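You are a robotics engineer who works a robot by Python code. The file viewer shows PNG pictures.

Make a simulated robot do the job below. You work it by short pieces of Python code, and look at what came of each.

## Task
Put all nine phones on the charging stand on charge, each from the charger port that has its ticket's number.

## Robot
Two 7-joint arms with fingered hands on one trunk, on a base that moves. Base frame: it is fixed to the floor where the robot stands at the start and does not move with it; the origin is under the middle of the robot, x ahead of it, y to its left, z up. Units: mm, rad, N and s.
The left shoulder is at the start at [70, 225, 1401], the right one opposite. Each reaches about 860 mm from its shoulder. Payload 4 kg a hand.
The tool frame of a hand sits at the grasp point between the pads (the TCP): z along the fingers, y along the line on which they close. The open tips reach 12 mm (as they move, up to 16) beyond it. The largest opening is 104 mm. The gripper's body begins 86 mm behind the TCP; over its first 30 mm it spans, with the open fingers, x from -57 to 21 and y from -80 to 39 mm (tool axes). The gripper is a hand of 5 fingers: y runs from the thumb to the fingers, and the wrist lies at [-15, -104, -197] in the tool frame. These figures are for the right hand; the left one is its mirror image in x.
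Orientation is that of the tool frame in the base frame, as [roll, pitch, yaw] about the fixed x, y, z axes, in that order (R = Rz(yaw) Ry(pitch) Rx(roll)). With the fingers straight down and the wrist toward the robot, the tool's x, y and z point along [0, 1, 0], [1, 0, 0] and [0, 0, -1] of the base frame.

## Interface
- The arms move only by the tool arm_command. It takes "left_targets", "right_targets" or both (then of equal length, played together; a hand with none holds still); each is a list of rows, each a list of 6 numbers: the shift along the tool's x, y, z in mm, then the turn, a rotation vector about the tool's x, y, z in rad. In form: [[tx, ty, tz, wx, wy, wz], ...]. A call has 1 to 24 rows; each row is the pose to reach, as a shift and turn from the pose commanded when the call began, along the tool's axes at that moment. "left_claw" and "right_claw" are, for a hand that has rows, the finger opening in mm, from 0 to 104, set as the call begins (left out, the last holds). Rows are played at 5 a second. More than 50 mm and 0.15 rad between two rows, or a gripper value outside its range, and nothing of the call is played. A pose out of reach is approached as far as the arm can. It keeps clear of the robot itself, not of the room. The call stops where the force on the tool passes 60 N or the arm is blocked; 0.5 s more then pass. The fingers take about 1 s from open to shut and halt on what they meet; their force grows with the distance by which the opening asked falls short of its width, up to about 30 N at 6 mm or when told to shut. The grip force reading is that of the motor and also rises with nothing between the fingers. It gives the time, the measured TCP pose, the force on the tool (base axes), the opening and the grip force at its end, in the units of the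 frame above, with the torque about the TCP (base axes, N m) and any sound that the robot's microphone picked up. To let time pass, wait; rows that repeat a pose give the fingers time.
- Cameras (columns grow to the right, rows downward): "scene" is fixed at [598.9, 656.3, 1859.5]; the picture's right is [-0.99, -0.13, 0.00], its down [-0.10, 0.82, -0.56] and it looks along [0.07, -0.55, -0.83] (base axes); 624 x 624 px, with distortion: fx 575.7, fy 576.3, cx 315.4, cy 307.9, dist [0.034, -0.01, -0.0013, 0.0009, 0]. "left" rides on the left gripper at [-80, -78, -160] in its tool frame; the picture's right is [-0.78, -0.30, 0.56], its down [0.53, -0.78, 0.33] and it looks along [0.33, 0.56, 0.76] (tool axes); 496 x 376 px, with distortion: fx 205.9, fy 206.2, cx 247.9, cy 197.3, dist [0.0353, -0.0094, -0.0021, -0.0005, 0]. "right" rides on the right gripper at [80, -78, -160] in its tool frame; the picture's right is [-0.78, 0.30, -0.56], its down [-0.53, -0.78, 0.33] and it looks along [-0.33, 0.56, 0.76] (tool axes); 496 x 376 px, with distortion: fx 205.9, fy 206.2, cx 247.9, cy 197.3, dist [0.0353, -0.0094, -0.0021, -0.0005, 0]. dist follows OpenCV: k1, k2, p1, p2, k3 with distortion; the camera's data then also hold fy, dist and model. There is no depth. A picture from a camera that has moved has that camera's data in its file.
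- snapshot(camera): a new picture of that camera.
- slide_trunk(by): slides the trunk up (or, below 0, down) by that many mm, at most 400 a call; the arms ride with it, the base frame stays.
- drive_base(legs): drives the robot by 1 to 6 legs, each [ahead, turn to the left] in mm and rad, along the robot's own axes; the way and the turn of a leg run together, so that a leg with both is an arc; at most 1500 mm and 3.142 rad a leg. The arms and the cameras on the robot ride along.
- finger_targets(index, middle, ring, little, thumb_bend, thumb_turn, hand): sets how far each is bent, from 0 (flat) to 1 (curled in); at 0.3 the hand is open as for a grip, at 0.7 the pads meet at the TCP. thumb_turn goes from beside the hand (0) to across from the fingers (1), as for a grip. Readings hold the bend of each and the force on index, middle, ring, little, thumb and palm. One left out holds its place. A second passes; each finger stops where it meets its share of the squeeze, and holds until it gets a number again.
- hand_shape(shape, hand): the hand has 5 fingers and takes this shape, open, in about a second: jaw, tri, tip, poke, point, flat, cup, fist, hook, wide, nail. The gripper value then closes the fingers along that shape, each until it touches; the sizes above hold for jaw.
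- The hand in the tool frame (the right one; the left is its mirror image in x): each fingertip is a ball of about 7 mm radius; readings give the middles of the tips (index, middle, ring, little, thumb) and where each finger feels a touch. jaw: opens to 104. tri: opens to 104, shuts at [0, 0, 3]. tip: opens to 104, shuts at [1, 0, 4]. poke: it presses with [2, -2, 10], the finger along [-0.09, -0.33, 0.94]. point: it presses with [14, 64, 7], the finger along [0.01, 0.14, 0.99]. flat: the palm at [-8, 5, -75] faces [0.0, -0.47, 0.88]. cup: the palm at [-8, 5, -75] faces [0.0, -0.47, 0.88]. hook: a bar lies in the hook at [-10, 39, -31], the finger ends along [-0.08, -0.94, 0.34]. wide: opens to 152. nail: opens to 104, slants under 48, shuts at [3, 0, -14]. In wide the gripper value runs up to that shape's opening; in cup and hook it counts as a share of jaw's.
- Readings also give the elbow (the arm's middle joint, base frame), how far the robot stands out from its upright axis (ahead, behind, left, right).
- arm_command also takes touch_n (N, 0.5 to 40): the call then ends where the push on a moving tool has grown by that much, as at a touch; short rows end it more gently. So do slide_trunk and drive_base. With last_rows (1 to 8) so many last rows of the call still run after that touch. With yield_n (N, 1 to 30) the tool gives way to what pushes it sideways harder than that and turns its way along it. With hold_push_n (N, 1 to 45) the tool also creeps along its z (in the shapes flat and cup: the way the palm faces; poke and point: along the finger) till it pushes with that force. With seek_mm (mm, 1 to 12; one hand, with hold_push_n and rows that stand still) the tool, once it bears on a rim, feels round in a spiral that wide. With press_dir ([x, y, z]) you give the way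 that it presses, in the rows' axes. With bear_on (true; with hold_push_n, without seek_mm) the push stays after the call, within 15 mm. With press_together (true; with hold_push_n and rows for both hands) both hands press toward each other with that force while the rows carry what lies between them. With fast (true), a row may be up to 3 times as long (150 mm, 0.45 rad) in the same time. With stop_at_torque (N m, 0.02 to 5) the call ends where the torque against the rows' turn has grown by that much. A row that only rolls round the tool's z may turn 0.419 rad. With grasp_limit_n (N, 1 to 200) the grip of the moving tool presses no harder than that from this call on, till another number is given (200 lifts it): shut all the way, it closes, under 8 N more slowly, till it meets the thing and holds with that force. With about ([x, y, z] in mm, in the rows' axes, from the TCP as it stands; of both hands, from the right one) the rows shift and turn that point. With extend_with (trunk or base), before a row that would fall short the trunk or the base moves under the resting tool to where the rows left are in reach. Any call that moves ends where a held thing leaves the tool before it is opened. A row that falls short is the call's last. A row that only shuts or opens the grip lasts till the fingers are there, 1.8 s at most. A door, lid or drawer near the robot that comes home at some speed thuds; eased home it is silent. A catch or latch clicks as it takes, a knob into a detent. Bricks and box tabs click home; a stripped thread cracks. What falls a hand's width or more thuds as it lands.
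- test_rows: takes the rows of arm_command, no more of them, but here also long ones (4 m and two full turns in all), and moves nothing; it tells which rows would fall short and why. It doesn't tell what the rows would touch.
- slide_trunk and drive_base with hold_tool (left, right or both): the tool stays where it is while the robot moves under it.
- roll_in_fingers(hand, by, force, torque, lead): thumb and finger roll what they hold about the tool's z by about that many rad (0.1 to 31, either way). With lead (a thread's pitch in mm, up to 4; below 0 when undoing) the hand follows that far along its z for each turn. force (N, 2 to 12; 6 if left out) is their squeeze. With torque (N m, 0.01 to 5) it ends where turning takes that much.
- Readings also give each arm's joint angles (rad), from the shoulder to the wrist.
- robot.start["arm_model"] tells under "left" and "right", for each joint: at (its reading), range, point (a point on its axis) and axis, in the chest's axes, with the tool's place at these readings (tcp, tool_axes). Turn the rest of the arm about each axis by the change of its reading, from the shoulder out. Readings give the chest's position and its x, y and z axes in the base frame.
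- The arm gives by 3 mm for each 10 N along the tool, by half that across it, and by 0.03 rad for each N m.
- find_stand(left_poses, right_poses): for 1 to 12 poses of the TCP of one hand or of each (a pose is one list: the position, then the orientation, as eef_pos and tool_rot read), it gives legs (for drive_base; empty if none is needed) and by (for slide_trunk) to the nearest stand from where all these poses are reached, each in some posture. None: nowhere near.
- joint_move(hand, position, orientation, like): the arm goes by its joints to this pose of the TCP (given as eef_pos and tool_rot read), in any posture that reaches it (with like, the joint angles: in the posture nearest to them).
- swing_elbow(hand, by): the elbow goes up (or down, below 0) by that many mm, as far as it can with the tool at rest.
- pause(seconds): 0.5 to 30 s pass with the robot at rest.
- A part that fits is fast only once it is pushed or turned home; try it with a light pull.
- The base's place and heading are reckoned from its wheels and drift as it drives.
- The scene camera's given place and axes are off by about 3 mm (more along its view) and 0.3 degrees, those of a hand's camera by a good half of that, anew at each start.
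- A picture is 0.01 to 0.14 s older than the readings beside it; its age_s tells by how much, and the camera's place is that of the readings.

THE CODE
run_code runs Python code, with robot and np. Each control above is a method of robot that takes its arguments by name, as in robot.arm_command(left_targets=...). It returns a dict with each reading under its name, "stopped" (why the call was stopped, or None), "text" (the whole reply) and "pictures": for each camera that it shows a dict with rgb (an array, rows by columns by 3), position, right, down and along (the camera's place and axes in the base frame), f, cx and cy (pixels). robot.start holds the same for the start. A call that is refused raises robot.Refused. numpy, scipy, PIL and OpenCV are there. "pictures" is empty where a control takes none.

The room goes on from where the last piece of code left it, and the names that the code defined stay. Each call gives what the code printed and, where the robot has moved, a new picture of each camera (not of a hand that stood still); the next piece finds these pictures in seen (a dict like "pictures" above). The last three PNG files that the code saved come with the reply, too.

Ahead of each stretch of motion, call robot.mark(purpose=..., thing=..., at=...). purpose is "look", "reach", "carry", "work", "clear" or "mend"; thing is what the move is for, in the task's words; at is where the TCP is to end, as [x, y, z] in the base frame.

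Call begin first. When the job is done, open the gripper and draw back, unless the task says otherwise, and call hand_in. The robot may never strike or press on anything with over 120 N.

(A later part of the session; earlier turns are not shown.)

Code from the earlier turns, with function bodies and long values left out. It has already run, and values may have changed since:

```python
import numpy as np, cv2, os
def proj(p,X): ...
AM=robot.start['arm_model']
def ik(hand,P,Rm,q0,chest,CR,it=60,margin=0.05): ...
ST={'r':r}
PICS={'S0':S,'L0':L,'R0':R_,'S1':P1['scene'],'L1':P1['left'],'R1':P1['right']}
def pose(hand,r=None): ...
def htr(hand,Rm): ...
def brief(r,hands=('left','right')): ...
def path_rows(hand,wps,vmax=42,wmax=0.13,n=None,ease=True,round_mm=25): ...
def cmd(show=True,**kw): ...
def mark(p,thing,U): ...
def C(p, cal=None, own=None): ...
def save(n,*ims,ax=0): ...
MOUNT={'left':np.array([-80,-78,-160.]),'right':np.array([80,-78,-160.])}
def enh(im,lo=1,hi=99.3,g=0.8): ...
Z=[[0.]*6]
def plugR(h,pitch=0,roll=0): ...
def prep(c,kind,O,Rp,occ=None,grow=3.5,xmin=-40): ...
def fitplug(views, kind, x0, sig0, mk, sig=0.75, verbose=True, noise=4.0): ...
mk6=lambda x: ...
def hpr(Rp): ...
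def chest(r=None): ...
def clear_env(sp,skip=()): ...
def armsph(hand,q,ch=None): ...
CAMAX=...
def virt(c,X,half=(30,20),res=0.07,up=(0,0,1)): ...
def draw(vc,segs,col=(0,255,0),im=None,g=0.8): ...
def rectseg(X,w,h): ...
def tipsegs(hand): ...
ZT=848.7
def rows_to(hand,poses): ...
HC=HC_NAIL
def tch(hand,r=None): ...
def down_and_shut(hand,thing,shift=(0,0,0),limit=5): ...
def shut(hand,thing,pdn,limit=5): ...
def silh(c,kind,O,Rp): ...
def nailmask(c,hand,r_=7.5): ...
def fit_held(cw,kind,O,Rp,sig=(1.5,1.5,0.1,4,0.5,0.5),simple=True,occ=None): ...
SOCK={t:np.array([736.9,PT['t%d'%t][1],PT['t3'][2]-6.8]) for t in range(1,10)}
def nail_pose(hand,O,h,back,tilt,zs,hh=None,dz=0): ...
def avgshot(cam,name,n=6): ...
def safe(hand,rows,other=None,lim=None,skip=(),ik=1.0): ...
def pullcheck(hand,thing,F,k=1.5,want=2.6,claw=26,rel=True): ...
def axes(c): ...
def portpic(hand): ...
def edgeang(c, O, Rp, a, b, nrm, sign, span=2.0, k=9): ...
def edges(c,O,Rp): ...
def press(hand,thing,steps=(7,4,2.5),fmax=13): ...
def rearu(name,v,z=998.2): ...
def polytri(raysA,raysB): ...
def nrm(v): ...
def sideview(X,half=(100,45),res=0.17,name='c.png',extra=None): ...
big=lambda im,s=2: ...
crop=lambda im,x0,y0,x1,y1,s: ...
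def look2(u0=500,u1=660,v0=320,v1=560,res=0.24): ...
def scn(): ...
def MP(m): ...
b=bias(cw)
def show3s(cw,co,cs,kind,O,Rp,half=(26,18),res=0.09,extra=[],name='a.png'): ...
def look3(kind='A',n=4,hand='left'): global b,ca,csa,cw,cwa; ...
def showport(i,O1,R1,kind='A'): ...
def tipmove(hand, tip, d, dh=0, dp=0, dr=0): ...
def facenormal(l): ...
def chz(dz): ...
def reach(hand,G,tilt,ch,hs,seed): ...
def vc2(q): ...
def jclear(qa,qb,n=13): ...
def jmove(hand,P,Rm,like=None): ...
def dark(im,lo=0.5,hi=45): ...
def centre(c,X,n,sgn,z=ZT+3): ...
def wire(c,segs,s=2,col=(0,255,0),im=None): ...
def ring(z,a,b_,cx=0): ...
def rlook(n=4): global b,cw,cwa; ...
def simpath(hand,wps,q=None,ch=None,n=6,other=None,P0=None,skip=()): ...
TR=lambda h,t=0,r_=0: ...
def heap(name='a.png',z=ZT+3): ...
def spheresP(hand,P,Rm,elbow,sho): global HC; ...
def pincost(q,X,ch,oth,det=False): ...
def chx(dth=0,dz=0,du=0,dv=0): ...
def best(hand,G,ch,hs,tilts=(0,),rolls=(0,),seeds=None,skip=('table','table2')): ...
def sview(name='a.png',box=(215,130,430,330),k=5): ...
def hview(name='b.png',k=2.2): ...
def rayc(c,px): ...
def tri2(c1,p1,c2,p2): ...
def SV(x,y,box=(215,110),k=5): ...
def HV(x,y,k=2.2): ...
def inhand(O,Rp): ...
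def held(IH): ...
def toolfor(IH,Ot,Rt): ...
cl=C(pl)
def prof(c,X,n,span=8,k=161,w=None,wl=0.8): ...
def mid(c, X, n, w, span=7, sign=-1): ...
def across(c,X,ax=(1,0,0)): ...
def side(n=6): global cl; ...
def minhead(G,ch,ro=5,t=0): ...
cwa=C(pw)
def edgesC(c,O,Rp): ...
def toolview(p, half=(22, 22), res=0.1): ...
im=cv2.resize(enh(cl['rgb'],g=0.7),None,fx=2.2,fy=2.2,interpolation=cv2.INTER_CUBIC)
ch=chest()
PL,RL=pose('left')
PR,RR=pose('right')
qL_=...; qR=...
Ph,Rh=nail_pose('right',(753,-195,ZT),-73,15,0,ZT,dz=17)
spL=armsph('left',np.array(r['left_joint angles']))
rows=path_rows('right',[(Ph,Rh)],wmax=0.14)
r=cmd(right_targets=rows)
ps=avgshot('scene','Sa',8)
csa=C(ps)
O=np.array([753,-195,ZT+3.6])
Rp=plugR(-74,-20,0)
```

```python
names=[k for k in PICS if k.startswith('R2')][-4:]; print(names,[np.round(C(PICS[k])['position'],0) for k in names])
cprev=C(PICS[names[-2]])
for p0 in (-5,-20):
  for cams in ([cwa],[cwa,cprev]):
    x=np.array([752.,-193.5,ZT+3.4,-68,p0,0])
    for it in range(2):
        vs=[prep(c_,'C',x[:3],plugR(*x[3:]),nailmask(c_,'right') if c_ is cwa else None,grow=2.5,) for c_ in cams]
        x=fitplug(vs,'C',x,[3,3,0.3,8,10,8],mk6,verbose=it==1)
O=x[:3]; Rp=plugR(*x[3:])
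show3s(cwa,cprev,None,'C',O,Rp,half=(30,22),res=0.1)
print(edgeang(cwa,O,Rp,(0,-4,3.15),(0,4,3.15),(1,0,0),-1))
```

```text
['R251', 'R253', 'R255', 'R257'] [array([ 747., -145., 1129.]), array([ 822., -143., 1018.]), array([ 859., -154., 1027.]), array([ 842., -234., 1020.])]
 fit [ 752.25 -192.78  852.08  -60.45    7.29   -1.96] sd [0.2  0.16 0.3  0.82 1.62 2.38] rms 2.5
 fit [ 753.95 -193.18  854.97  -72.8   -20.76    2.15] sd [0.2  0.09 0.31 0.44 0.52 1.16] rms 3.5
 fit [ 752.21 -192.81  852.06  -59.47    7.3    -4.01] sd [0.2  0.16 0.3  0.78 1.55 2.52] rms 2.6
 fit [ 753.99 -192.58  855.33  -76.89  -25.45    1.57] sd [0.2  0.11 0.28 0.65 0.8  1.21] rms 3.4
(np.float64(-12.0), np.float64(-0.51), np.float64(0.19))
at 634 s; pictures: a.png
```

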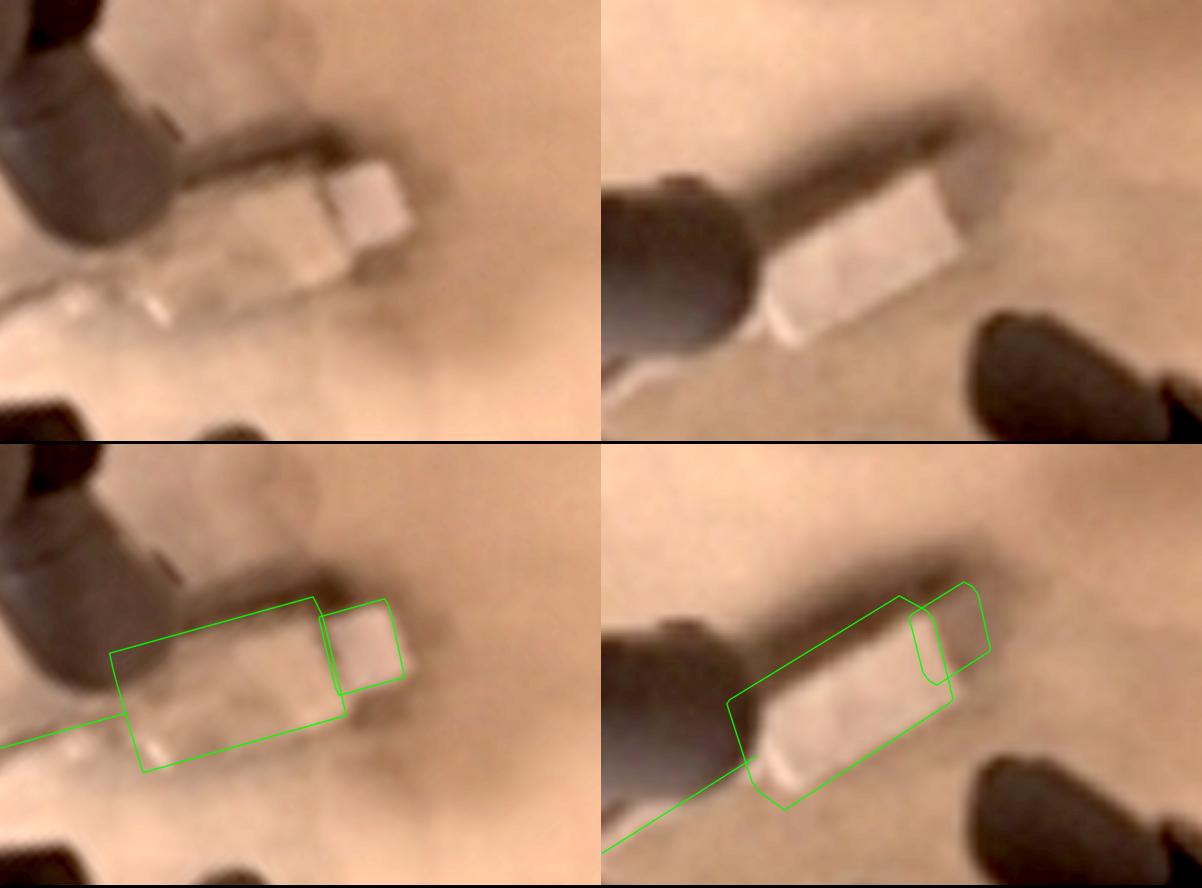

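```python
X=O-Rp[:,0]*3
vs=[virt(c_,X,(30,22),0.1,up=(0,0,1) if abs((X-c_['position'])[2])/np.linalg.norm(X-c_['position'])<0.7 else (1,0,0)) for c_ in (cwa,cprev)]
pts={'FL':((312,178),(930-601,170)),'FR':((348,262),(963-601,243)),'RR':((163,322),(797-601,345)),'glint':((155,305),(783-601,327))}
T={k:tri2(vs[0],a,vs[1],b_) for k,(a,b_) in pts.items()}; print(T)
d=T['FR'][0]-T['RR'][0]; print('long',np.linalg.norm(d),np.degrees(np.arctan2(d[1],d[0])),np.degrees(np.arcsin(d[2]/np.linalg.norm(d))))
d=T['FL'][0]-T['FR'][0]; print('front',np.linalg.norm(d),np.degrees(np.arctan2(d[1],d[0]))-90,np.degrees(np.arcsin(d[2]/np.linalg.norm(d))))
```

```text
{'FL': (array([ 760.3, -192.1,  859.9]), np.float64(0.7)), 'FR': (array([ 751.3, -195.7,  859.4]), np.float64(0.6)), 'RR': (array([ 744.6, -177.9,  864.3]), np.float64(0.9)), 'glint': (array([ 745.9, -176.8,  863.1]), np.float64(1.2))}
long 19.640264763999447 -69.3734369335457 -14.44718548505587
front 9.706183596038144 -68.19859051364821 2.952816094379611
at 634 s; pictures: none, as the robot has not moved
```

```python
O=np.array([752.2,-192.8,ZT+3.1])
Pg,Rg=nail_pose('right',O+b,-69,15,0,ZT,dz=4.5)
rows=path_rows('right',[(Pg,Rg)],n=3); safe('right',rows,spL)
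mark('reach','USB-C plug for phone 4',Pg-[0,0,4.5])
r=cmd(right_targets=rows)
pdn=down_and_shut('right','USB-C plug')
rlook(); Rp=plugR(-69,-14,0)
show3s(cwa,None,None,'C',O,Rp,half=(30,22),res=0.07,extra=tipsegs('right'))
```

```text
right 3 rows; q [ 0.81  0.74 -0.79  0.63  0.79 -1.84  2.67] {'table2': (3.3, 2), 'wall': (39.9, 0), 'ikerr': (-0.1, 0)}
t 635.2 stopped None
  right P [ 746.5 -178.4  847.5] h/t/r [-69.4  -0.3  -0.2] F [-0.4  0.4  0. ] w 22.5 g 0.1 tips [2.8, 19.2, -13.1] [2.0, -18.8, -14.7] ff [0.0, 0.0, 0.0, 0.1, 0.0, 0.0] elb [ 555.  -73. 1149.] q [ 0.82  0.73 -0.79  0.61  0.78 -1.84  2.66]
  >> right joints allow a turn about the tool's z of: [0.175, -2.618]
 down [ 746.5 -178.9  843.8] Fz [-0.33, 0.04, 0.66] ff [1.7, 0.0, 0.1, 0.0, 0.0, 0.1] touch {0: [5.8, 14.1, -7.1]} z [np.float64(850.9)]
bias [0.4 0.3 0.3]
at 637 s; pictures: scene, right, a.png
```

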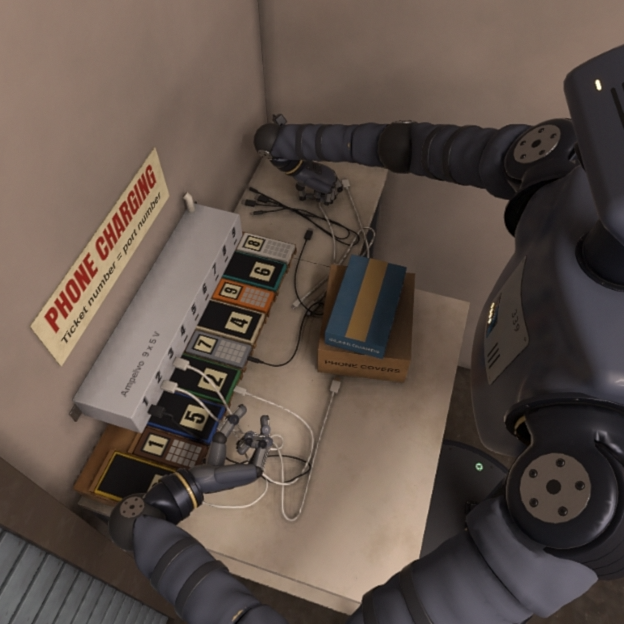

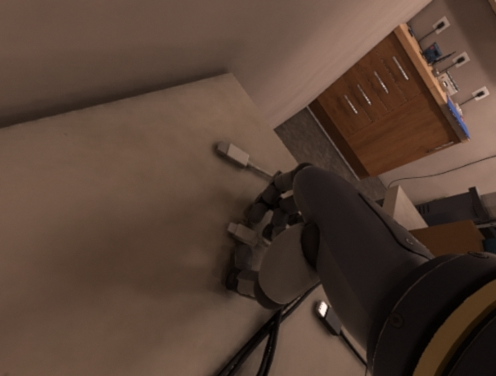

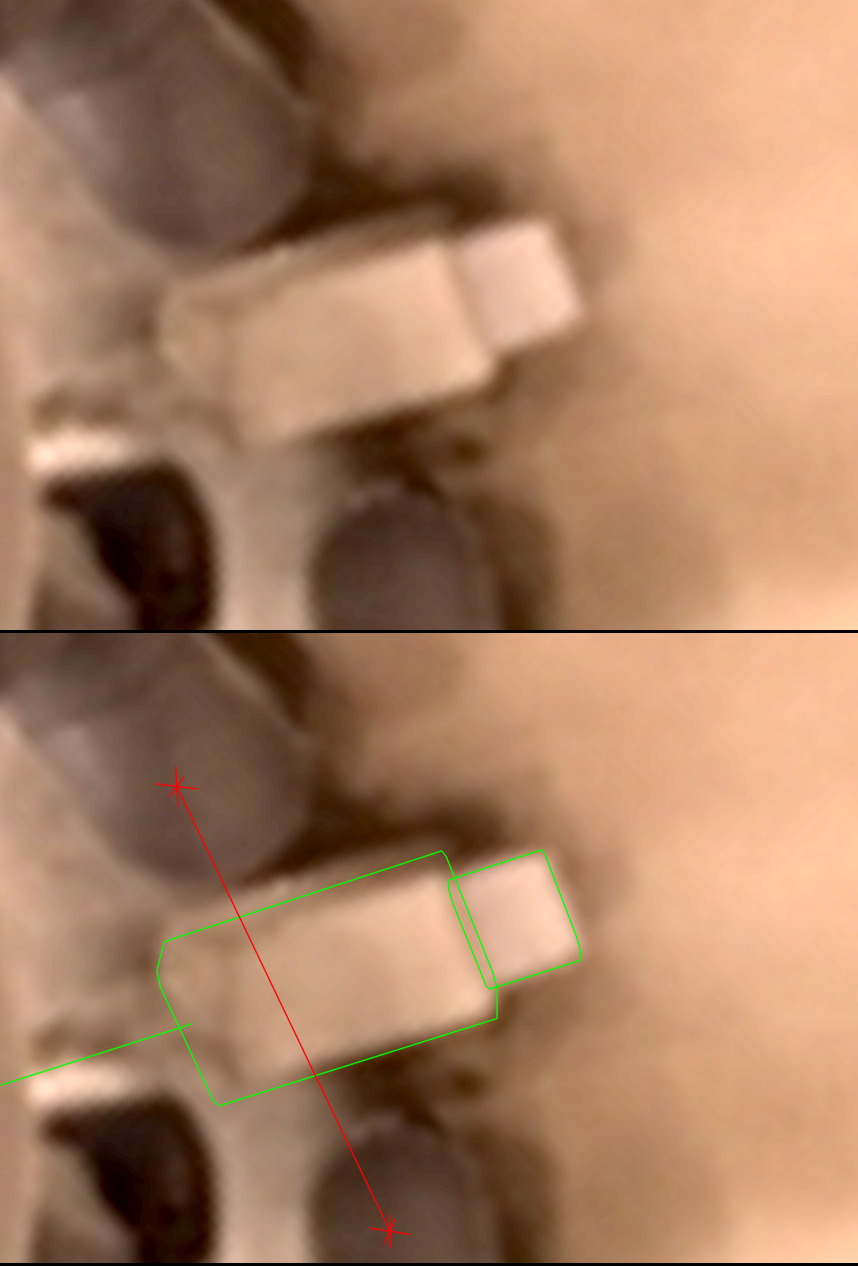

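```python
c_open=cwa
shut('right','USB-C plug',pdn,limit=5)
rlook(); c_5=cwa; print(pose('right'), ST['r'].get('right_mean force'))
show3s(cwa,None,None,'C',O,Rp,half=(30,22),res=0.07,extra=tipsegs('right'))
```

```text
shut [ 746.2 -179.4  843.7] w 8.0 ff [7.4, 0.1, 0.0, 0.0, 4.4, 0.1] tips [4.3, 9.8, -13.2] [2.9, -13.5, -15.4] touch {0: [5.6, 8.3, -11.6], 4: [3.2, -7.0, -14.8]}
bias [0.2 0.2 0.3]
(array([ 746.17, -179.38,  843.7 ]), array([[ 0.35, -0.94, -0.01],
       [-0.94, -0.35,  0.  ],
       [-0.  ,  0.01, -1.  ]])) [-1.12, 0.06, 2.84]
at 639 s; pictures: scene, right, a.png
```

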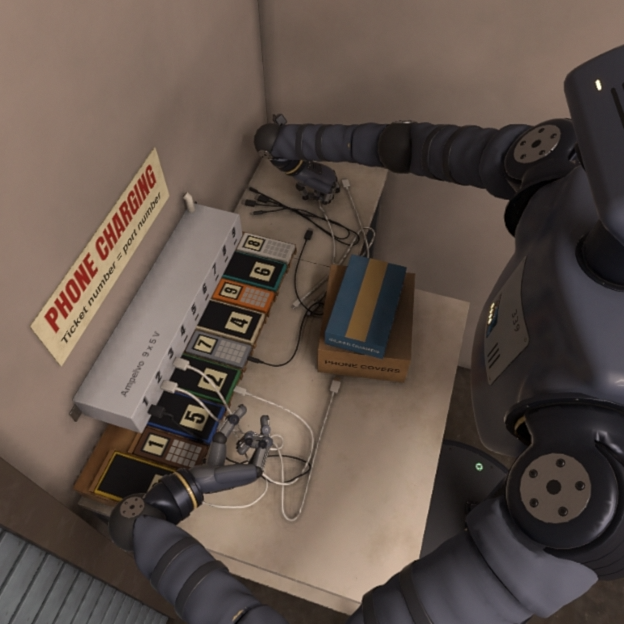

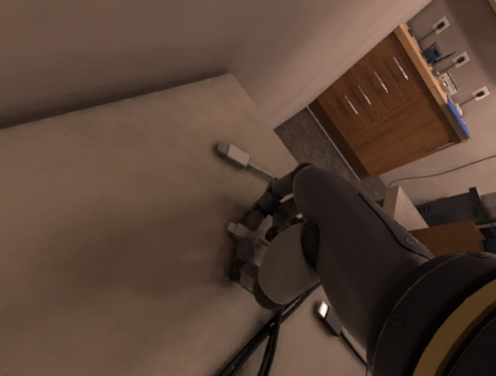

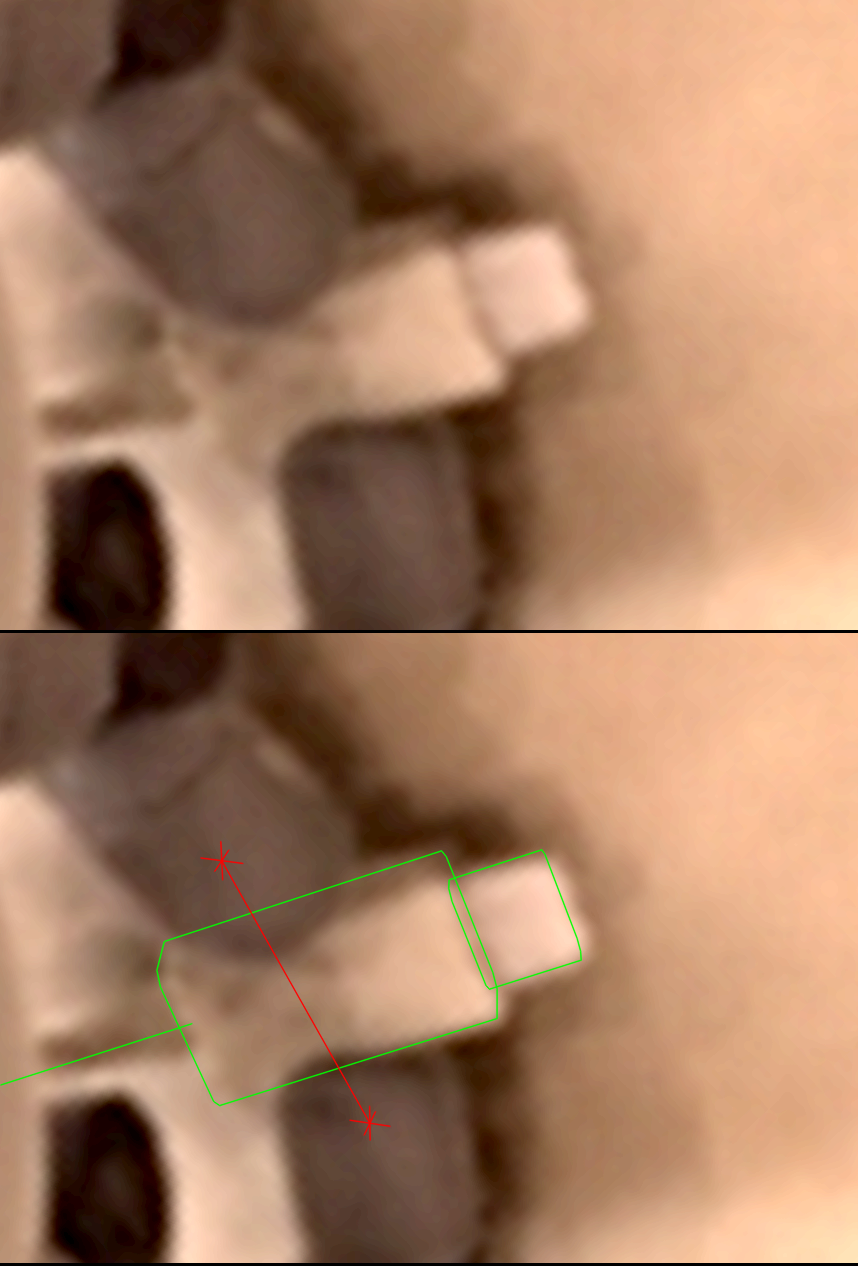

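```python
r=cmd(right_targets=Z*3,right_claw=0.,grasp_limit_n=18,hold_push_n=3,press_dir=pdn); print(tch('right'))
rlook(8); c_18=cwa; P18,R18=pose('right'); b18=b.copy()
O2,Rp2=fit_held(cwa,'C',O+[0,-.5,0],Rp,sig=(1.5,1.5,0.1,4,0.5,0.5))
show3s(cwa,None,None,'C',O2,Rp2,half=(30,22),res=0.07,extra=tipsegs('right')); edgesC(cwa,O2,Rp2)
```

```text
t 639.5 stopped None
  right P [ 746.7 -178.9  843.3] h/t/r [-69.4  -0.2  -0.2] F [ 1.4 -0.2  2.1] w 6.6 g 17.9 tips [4.1, 7.9, -15.6] [3.0, -13.3, -15.5] ff [19.0, 0.0, 0.0, 0.1, 16.5, 0.0] elb [ 554.  -69. 1148.] q [ 0.82  0.71 -0.79  0.57  0.78 -1.82  2.65]
  >> right joints allow a turn about the tool's z of: [0.175, -2.618]
{0: [4.2, 5.1, -15.2], 4: [3.0, -8.2, -15.2]}
bias [0.4 0.2 0.3]
 fit [ 753.07 -192.51  851.71  -70.54  -13.73    0.69] sd [0.1  0.09 0.11 0.56 0.51 0.56] rms 4.4
 metal L (np.float64(0.7), np.float64(-1.8), np.float64(0.06))  metal R (np.float64(-36.2), np.float64(-0.41), np.float64(0.99))  tip (np.float64(12.6), np.float64(0.86), np.float64(0.55))  body L (np.float64(31.0), np.float64(1.04), np.float64(0.75))  body R (np.float64(nan), np.float64(nan), np.float64(nan))  junction (np.float64(-8.2), np.float64(-0.03), np.float64(0.13))
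at 640 s; pictures: scene, a.png
```

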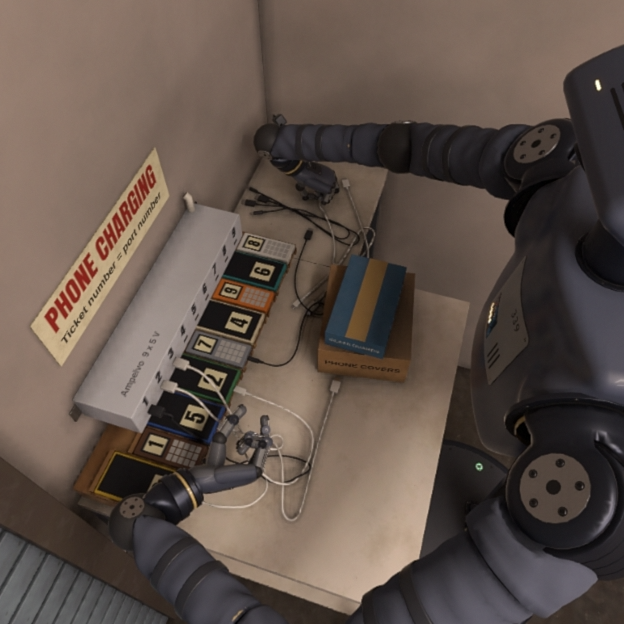

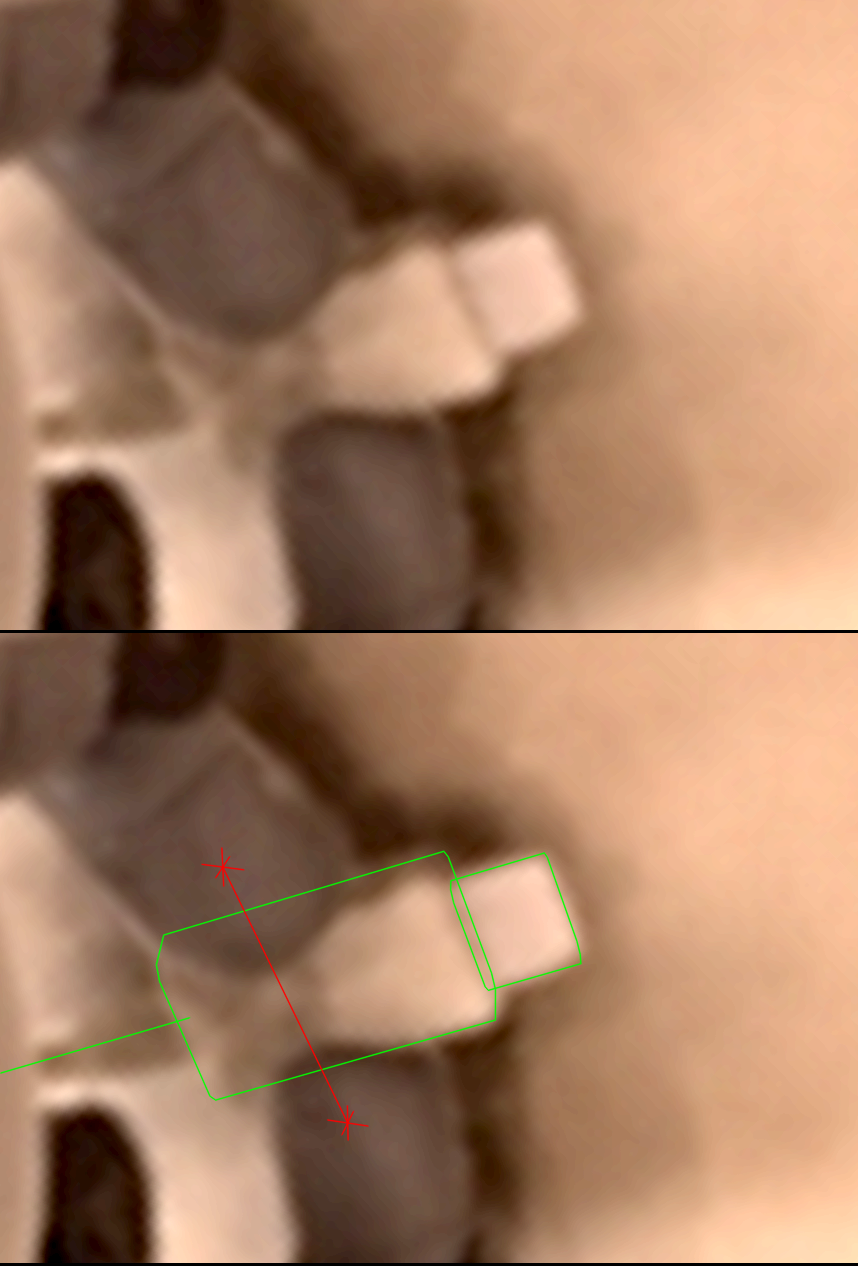

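```python
IH=inhand(O2,Rp2); print(IH[0],hpr(np.diag([1,-1,-1.])@IH[1]))
P,Rm=pose('right'); mark('carry','USB-C plug for phone 4',(715,241,900))
rows=rows_to('right',[(P+[0,0,z],Rm) for z in (6,14,22)])
r=cmd(right_targets=rows); print(tch('right'))
r=robot.slide_trunk(by=85,hold_tool='left'); ST['r']=r; brief(r); print(chest()[0],tch('right'))
spL=armsph('left',np.array(r['left_joint angles']))
cs=scn(); rlook(8); c_up=cwa
va=virt(toolview(c_18),IH[0]-[3,0,0],(26,18),0.07,up=(0,1,0)); vb=virt(toolview(c_up),IH[0]-[3,0,0],(26,18),0.07,up=(0,1,0))
sg=silh(toolview(c_18),'C',IH[0],IH[1])
save('a.png',np.concatenate([draw(va,[]),draw(vb,[])],1),np.concatenate([draw(va,sg),draw(vb,sg)],1))
```

```text
[14.94 -1.59 -8.75] [ -1.06 -13.56   0.9 ]
t 640.5 stopped None
  right P [ 745.6 -180.4  862.2] h/t/r [-69.4  -0.3  -0.2] F [0.3 0.7 0. ] w 6.0 g 17.7 tips [4.2, 8.1, -14.3] [3.0, -12.9, -14.7] ff [15.5, 0.0, 0.0, 0.0, 15.6, 0.0] elb [ 544.  -85. 1151.] q [ 0.8   0.77 -0.77  0.69  0.79 -1.88  2.68]
  >> right joints allow a turn about the tool's z of: [0.349, -2.618]
{0: [2.9, 4.0, -13.4], 4: [3.2, -8.2, -15.4]}
t 642.4 stopped None
  left P [ 661.8  449.6 1007.1] h/t/r [ 93.5 -96.7 -28.7] F [ 0.2 -0.4  0.2] w 22.5 g 0.2 tips [0.2, 19.2, 3.8] [-0.2, -19.6, 2.8] ff [0.0, 0.1, 0.1, 0.0, 0.0, 0.1] elb [ 470.  715. 1190.] q [ 0.79  0.47 -1.19  0.89  2.29 -1.73  2.18]
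  right P [ 747.  -180.3  947.7] h/t/r [-69.4  -0.3  -0.2] F [ 0.1 -0.2 -0.8] w 6.0 g 17.6 tips [4.2, 8.1, -14.3] [3.0, -12.9, -14.7] ff [15.5, 0.0, 0.1, 0.1, 15.5, 0.0] elb [ 547.  -84. 1235.] q [ 0.81  0.77 -0.77  0.7   0.8  -1.89  2.68]
[ 231.66  320.13 1396.7 ] {0: [3.2, 3.4, -14.1], 4: [3.1, -8.2, -14.9]}
bias [ 0.7  0.5 -0.2]
at 642 s; pictures: scene, right, a.png
```

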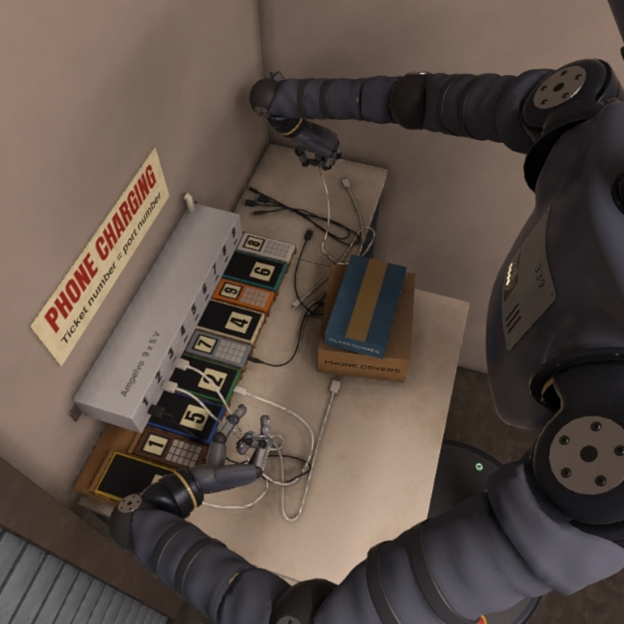

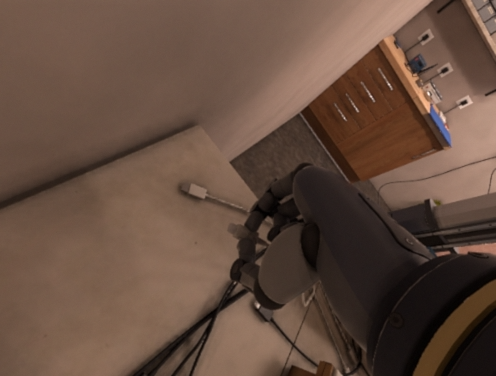

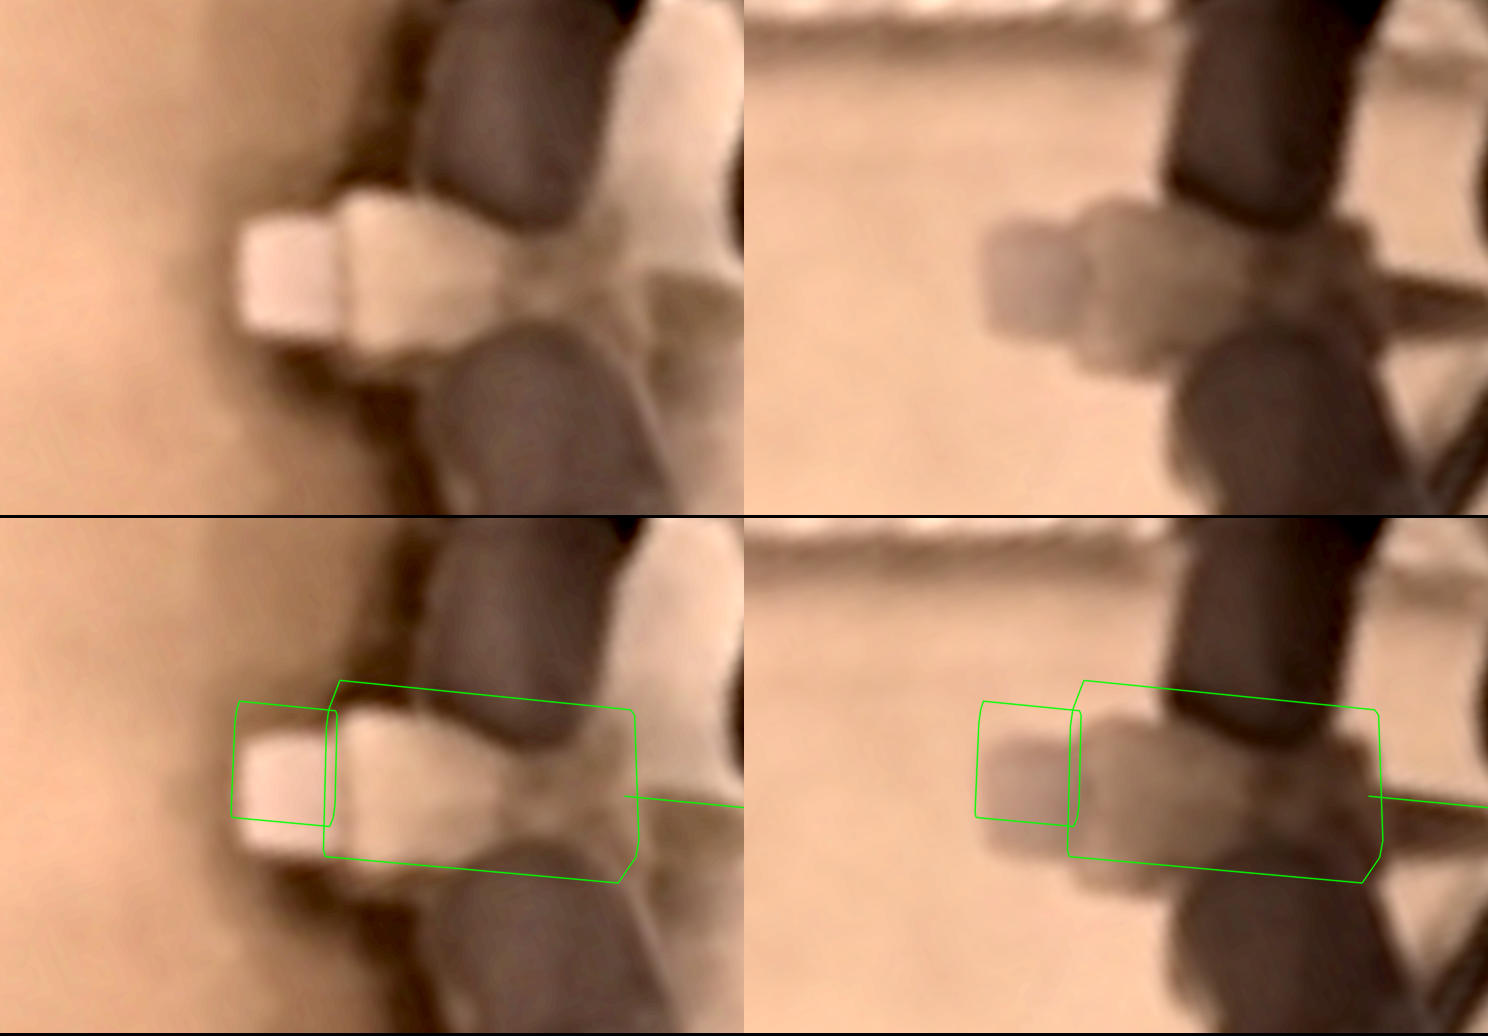

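```python
Pt,Rt=toolfor(IH,SOCK[4]+[-17,0,0],plugR(0)); print(Pt,htr('right',Rt))
wps=[((722,-125,1000),TR(-42,3,6)),((695,-40,1030),TR(-16,7,8)),((688,50,1030),TR(-2,10,8)),((694,150,1005),TR(2,12,6)),((700,222,950),TR(1,13,2)),(Pt+[-1,0,14],Rt),(Pt,Rt)]
rows=path_rows('right',wps,vmax=36,wmax=0.12)
safe('right',rows,spL)
mark('carry','USB-C plug for phone 4',Pt)
r=cmd(right_targets=rows); print(tch('right'))
cs=scn(); rlook(8); side(10)
O,Rp=held(IH); print(O,hpr(Rp))
show3s(cwa,cl,None,'C',O,Rp,half=(40,24),res=0.1,extra=rectseg(SOCK[4],9,3.2)); hview('b.png')
```

```text
[708.2  239.17 894.26] [ 1.03 13.54 -1.15]
right 19 rows; q [ 0.81  0.3  -1.55  1.44  0.52 -1.91  2.99] {'stand': (18.9, 18), 'blue': (26.9, 16), 'brown': (18.2, 18), 'ikerr': (-0.4, 15)}
t 646.5 stopped None
  right P [704.8 237.7 895. ] h/t/r [ 1.4 13.6 -1.1] F [-0.1  0.9 -0.5] w 5.5 g 18.3 tips [4.2, 8.1, -14.3] [3.7, -12.3, -16.1] ff [15.4, 0.1, 0.0, 0.0, 15.8, 0.0] elb [ 570.   59. 1174.] q [ 0.8   0.3  -1.54  1.46  0.51 -1.92  2.99]
  >> right joints allow a turn about the tool's z of: [0.175, -6.283]
{0: [2.5, 3.7, -14.1], 4: [3.3, -7.3, -15.3]}
R264 own [ 0.17  0.58 -1.28  0.07  0.19  0.67] rms px 0.60
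bias [ 0.7 -1.  -0.4]
[716.44 240.87 907.38] [0.33 0.09 0.06]
at 647 s; pictures: scene, right, a.png, b.png
```

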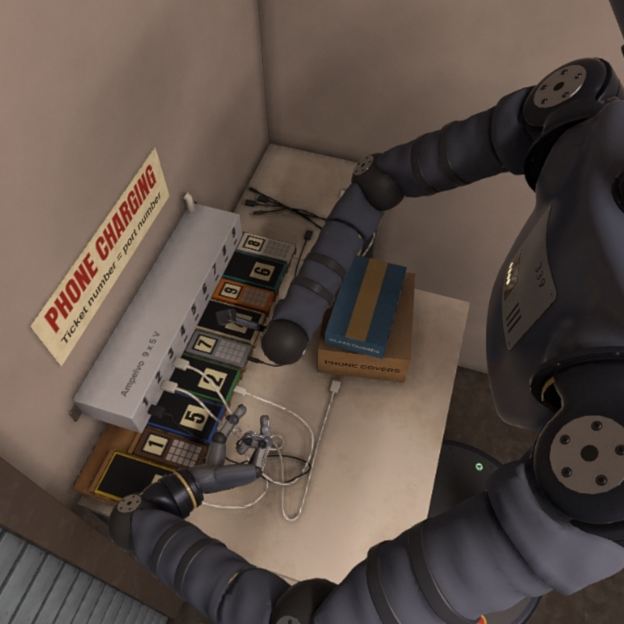

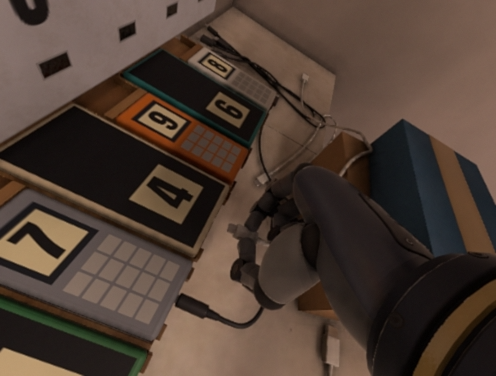

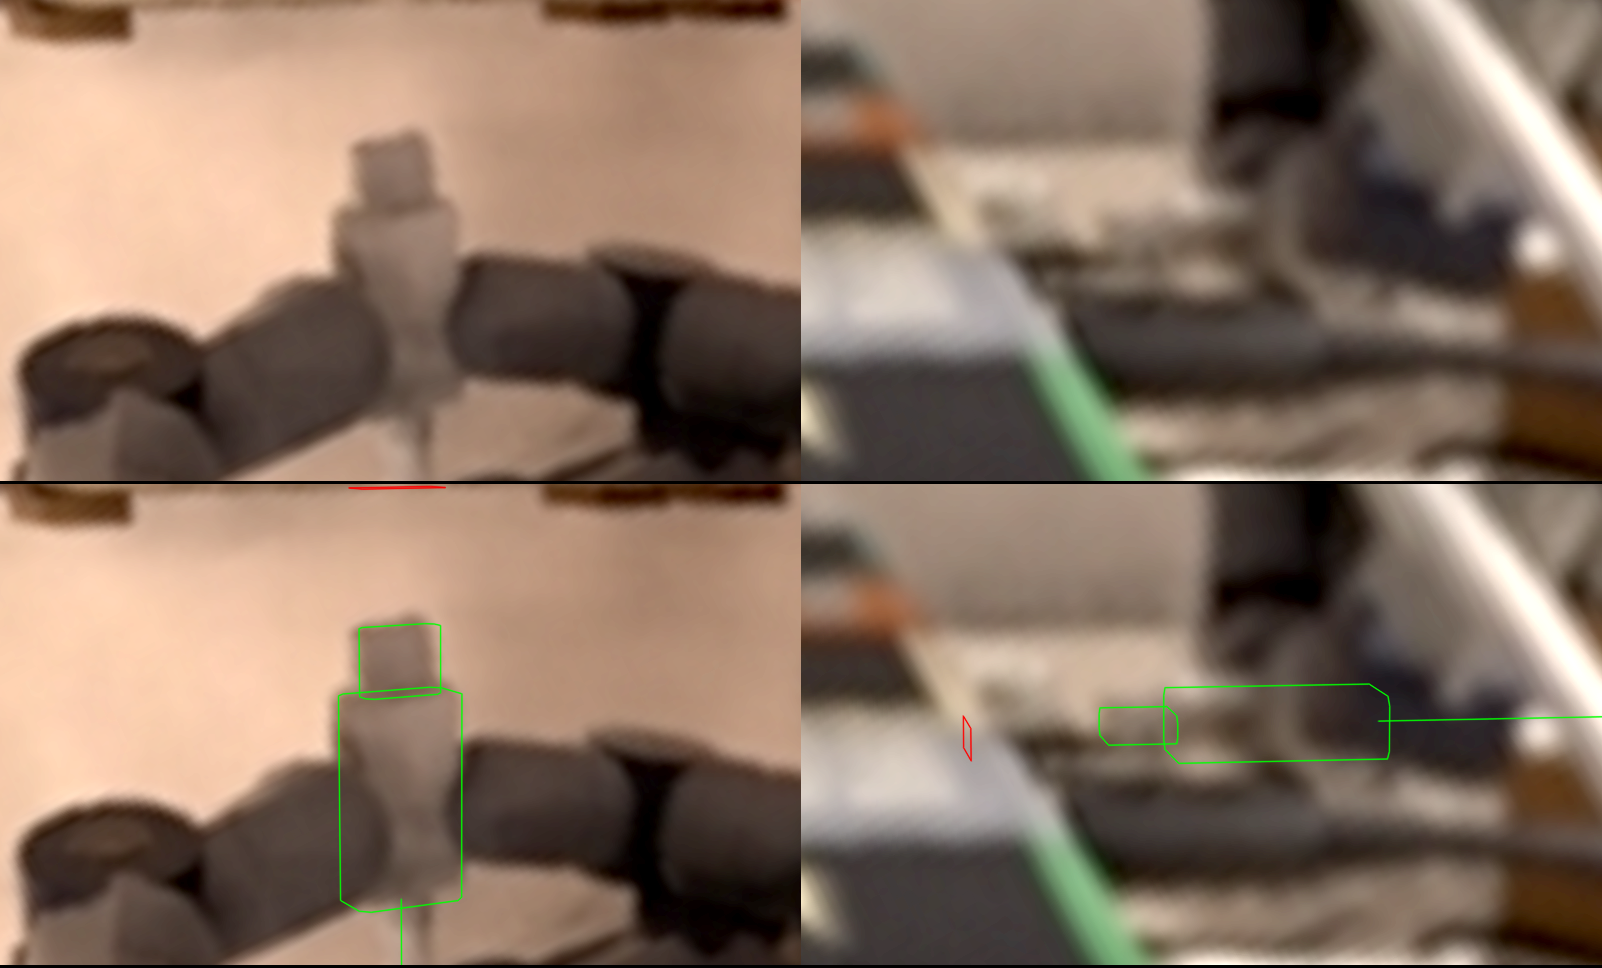

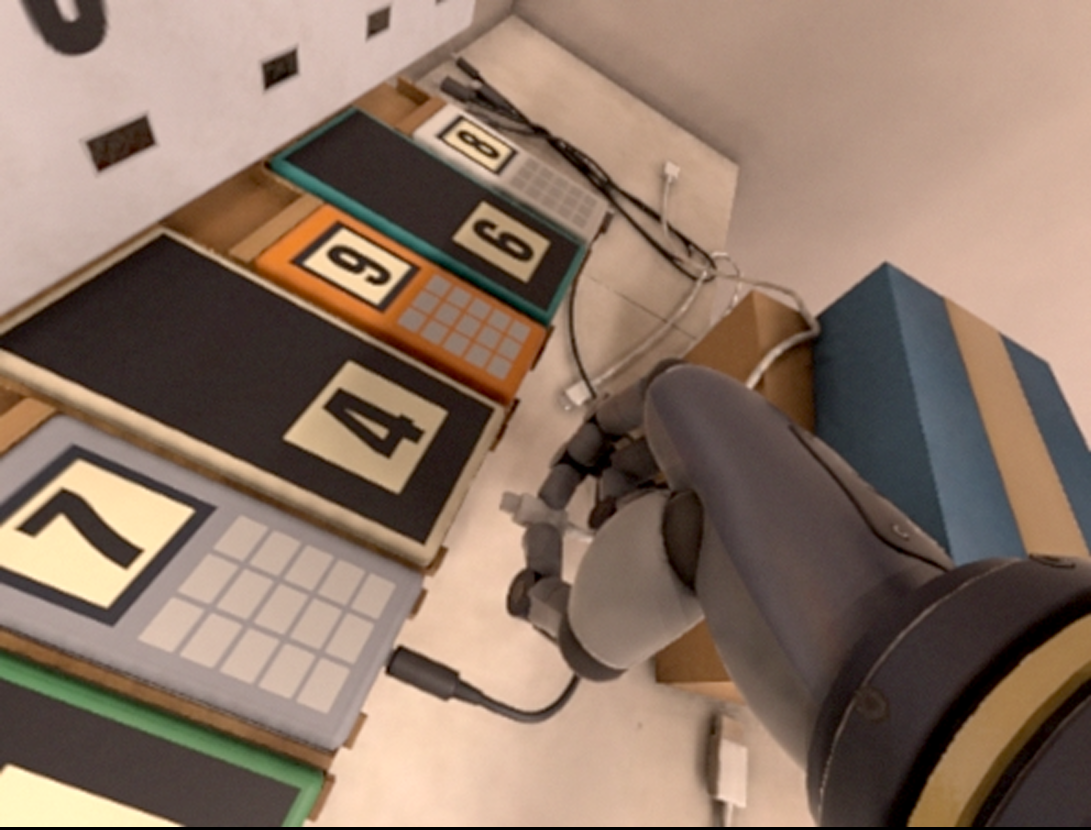

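```python
side(24)
from scipy.signal import fftconvolve
def deconv(rgb,s=0.8,it=25):
    k=cv2.getGaussianKernel(9,s); K=k@k.T; out=[]
    for ch_ in range(3):
        y=(rgb[...,ch_].astype(np.float32)/255)**2.2+1e-4; x=y.copy()
        for i in range(it): x=x*cv2.filter2D(y/np.maximum(cv2.filter2D(x,-1,K),1e-6),-1,K)
        out.append(np.clip(x,0,1)**(1/2.2)*255)
    return np.stack(out,2).astype(np.uint8)
cld=dict(cl); cld['rgb']=deconv(cl['rgb'],0.7,20)
X=O-[8,0,0]; v1=virt(cl,X,(44,22),0.08); v2=virt(cld,X,(44,22),0.08)
save('a.png',draw(v1,[]),draw(v2,[]),draw(v2,silh(cl,'C',O,Rp)+tipsegs('right')))
cwd=dict(cwa); cwd['rgb']=deconv(cwa['rgb'],0.6,20)
X=O-[8,0,0]; v1=virt(cwd,X,(20,32),0.06,up=(1,0,0))
save('b.png',draw(v1,[]),draw(v1,silh(cwa,'C',O,Rp)+tipsegs('right')),ax=1)
for p0,h0 in ((0,0),(8,7)):
    fit_held(cwa,'C',O,plugR(h0,p0),sig=(1.5,1.5,0.1,6,10,5))
```

```text
fit [717.16 241.62 907.49   1.01  -4.08  -1.4 ] sd [0.07 0.07 0.11 1.06 2.2  2.5 ] rms 5.7
 fit [717.13 241.62 907.48   2.13  -1.39  -1.43] sd [0.08 0.07 0.11 1.   2.12 2.34] rms 5.7
at 647 s; pictures: a.png, b.png
```

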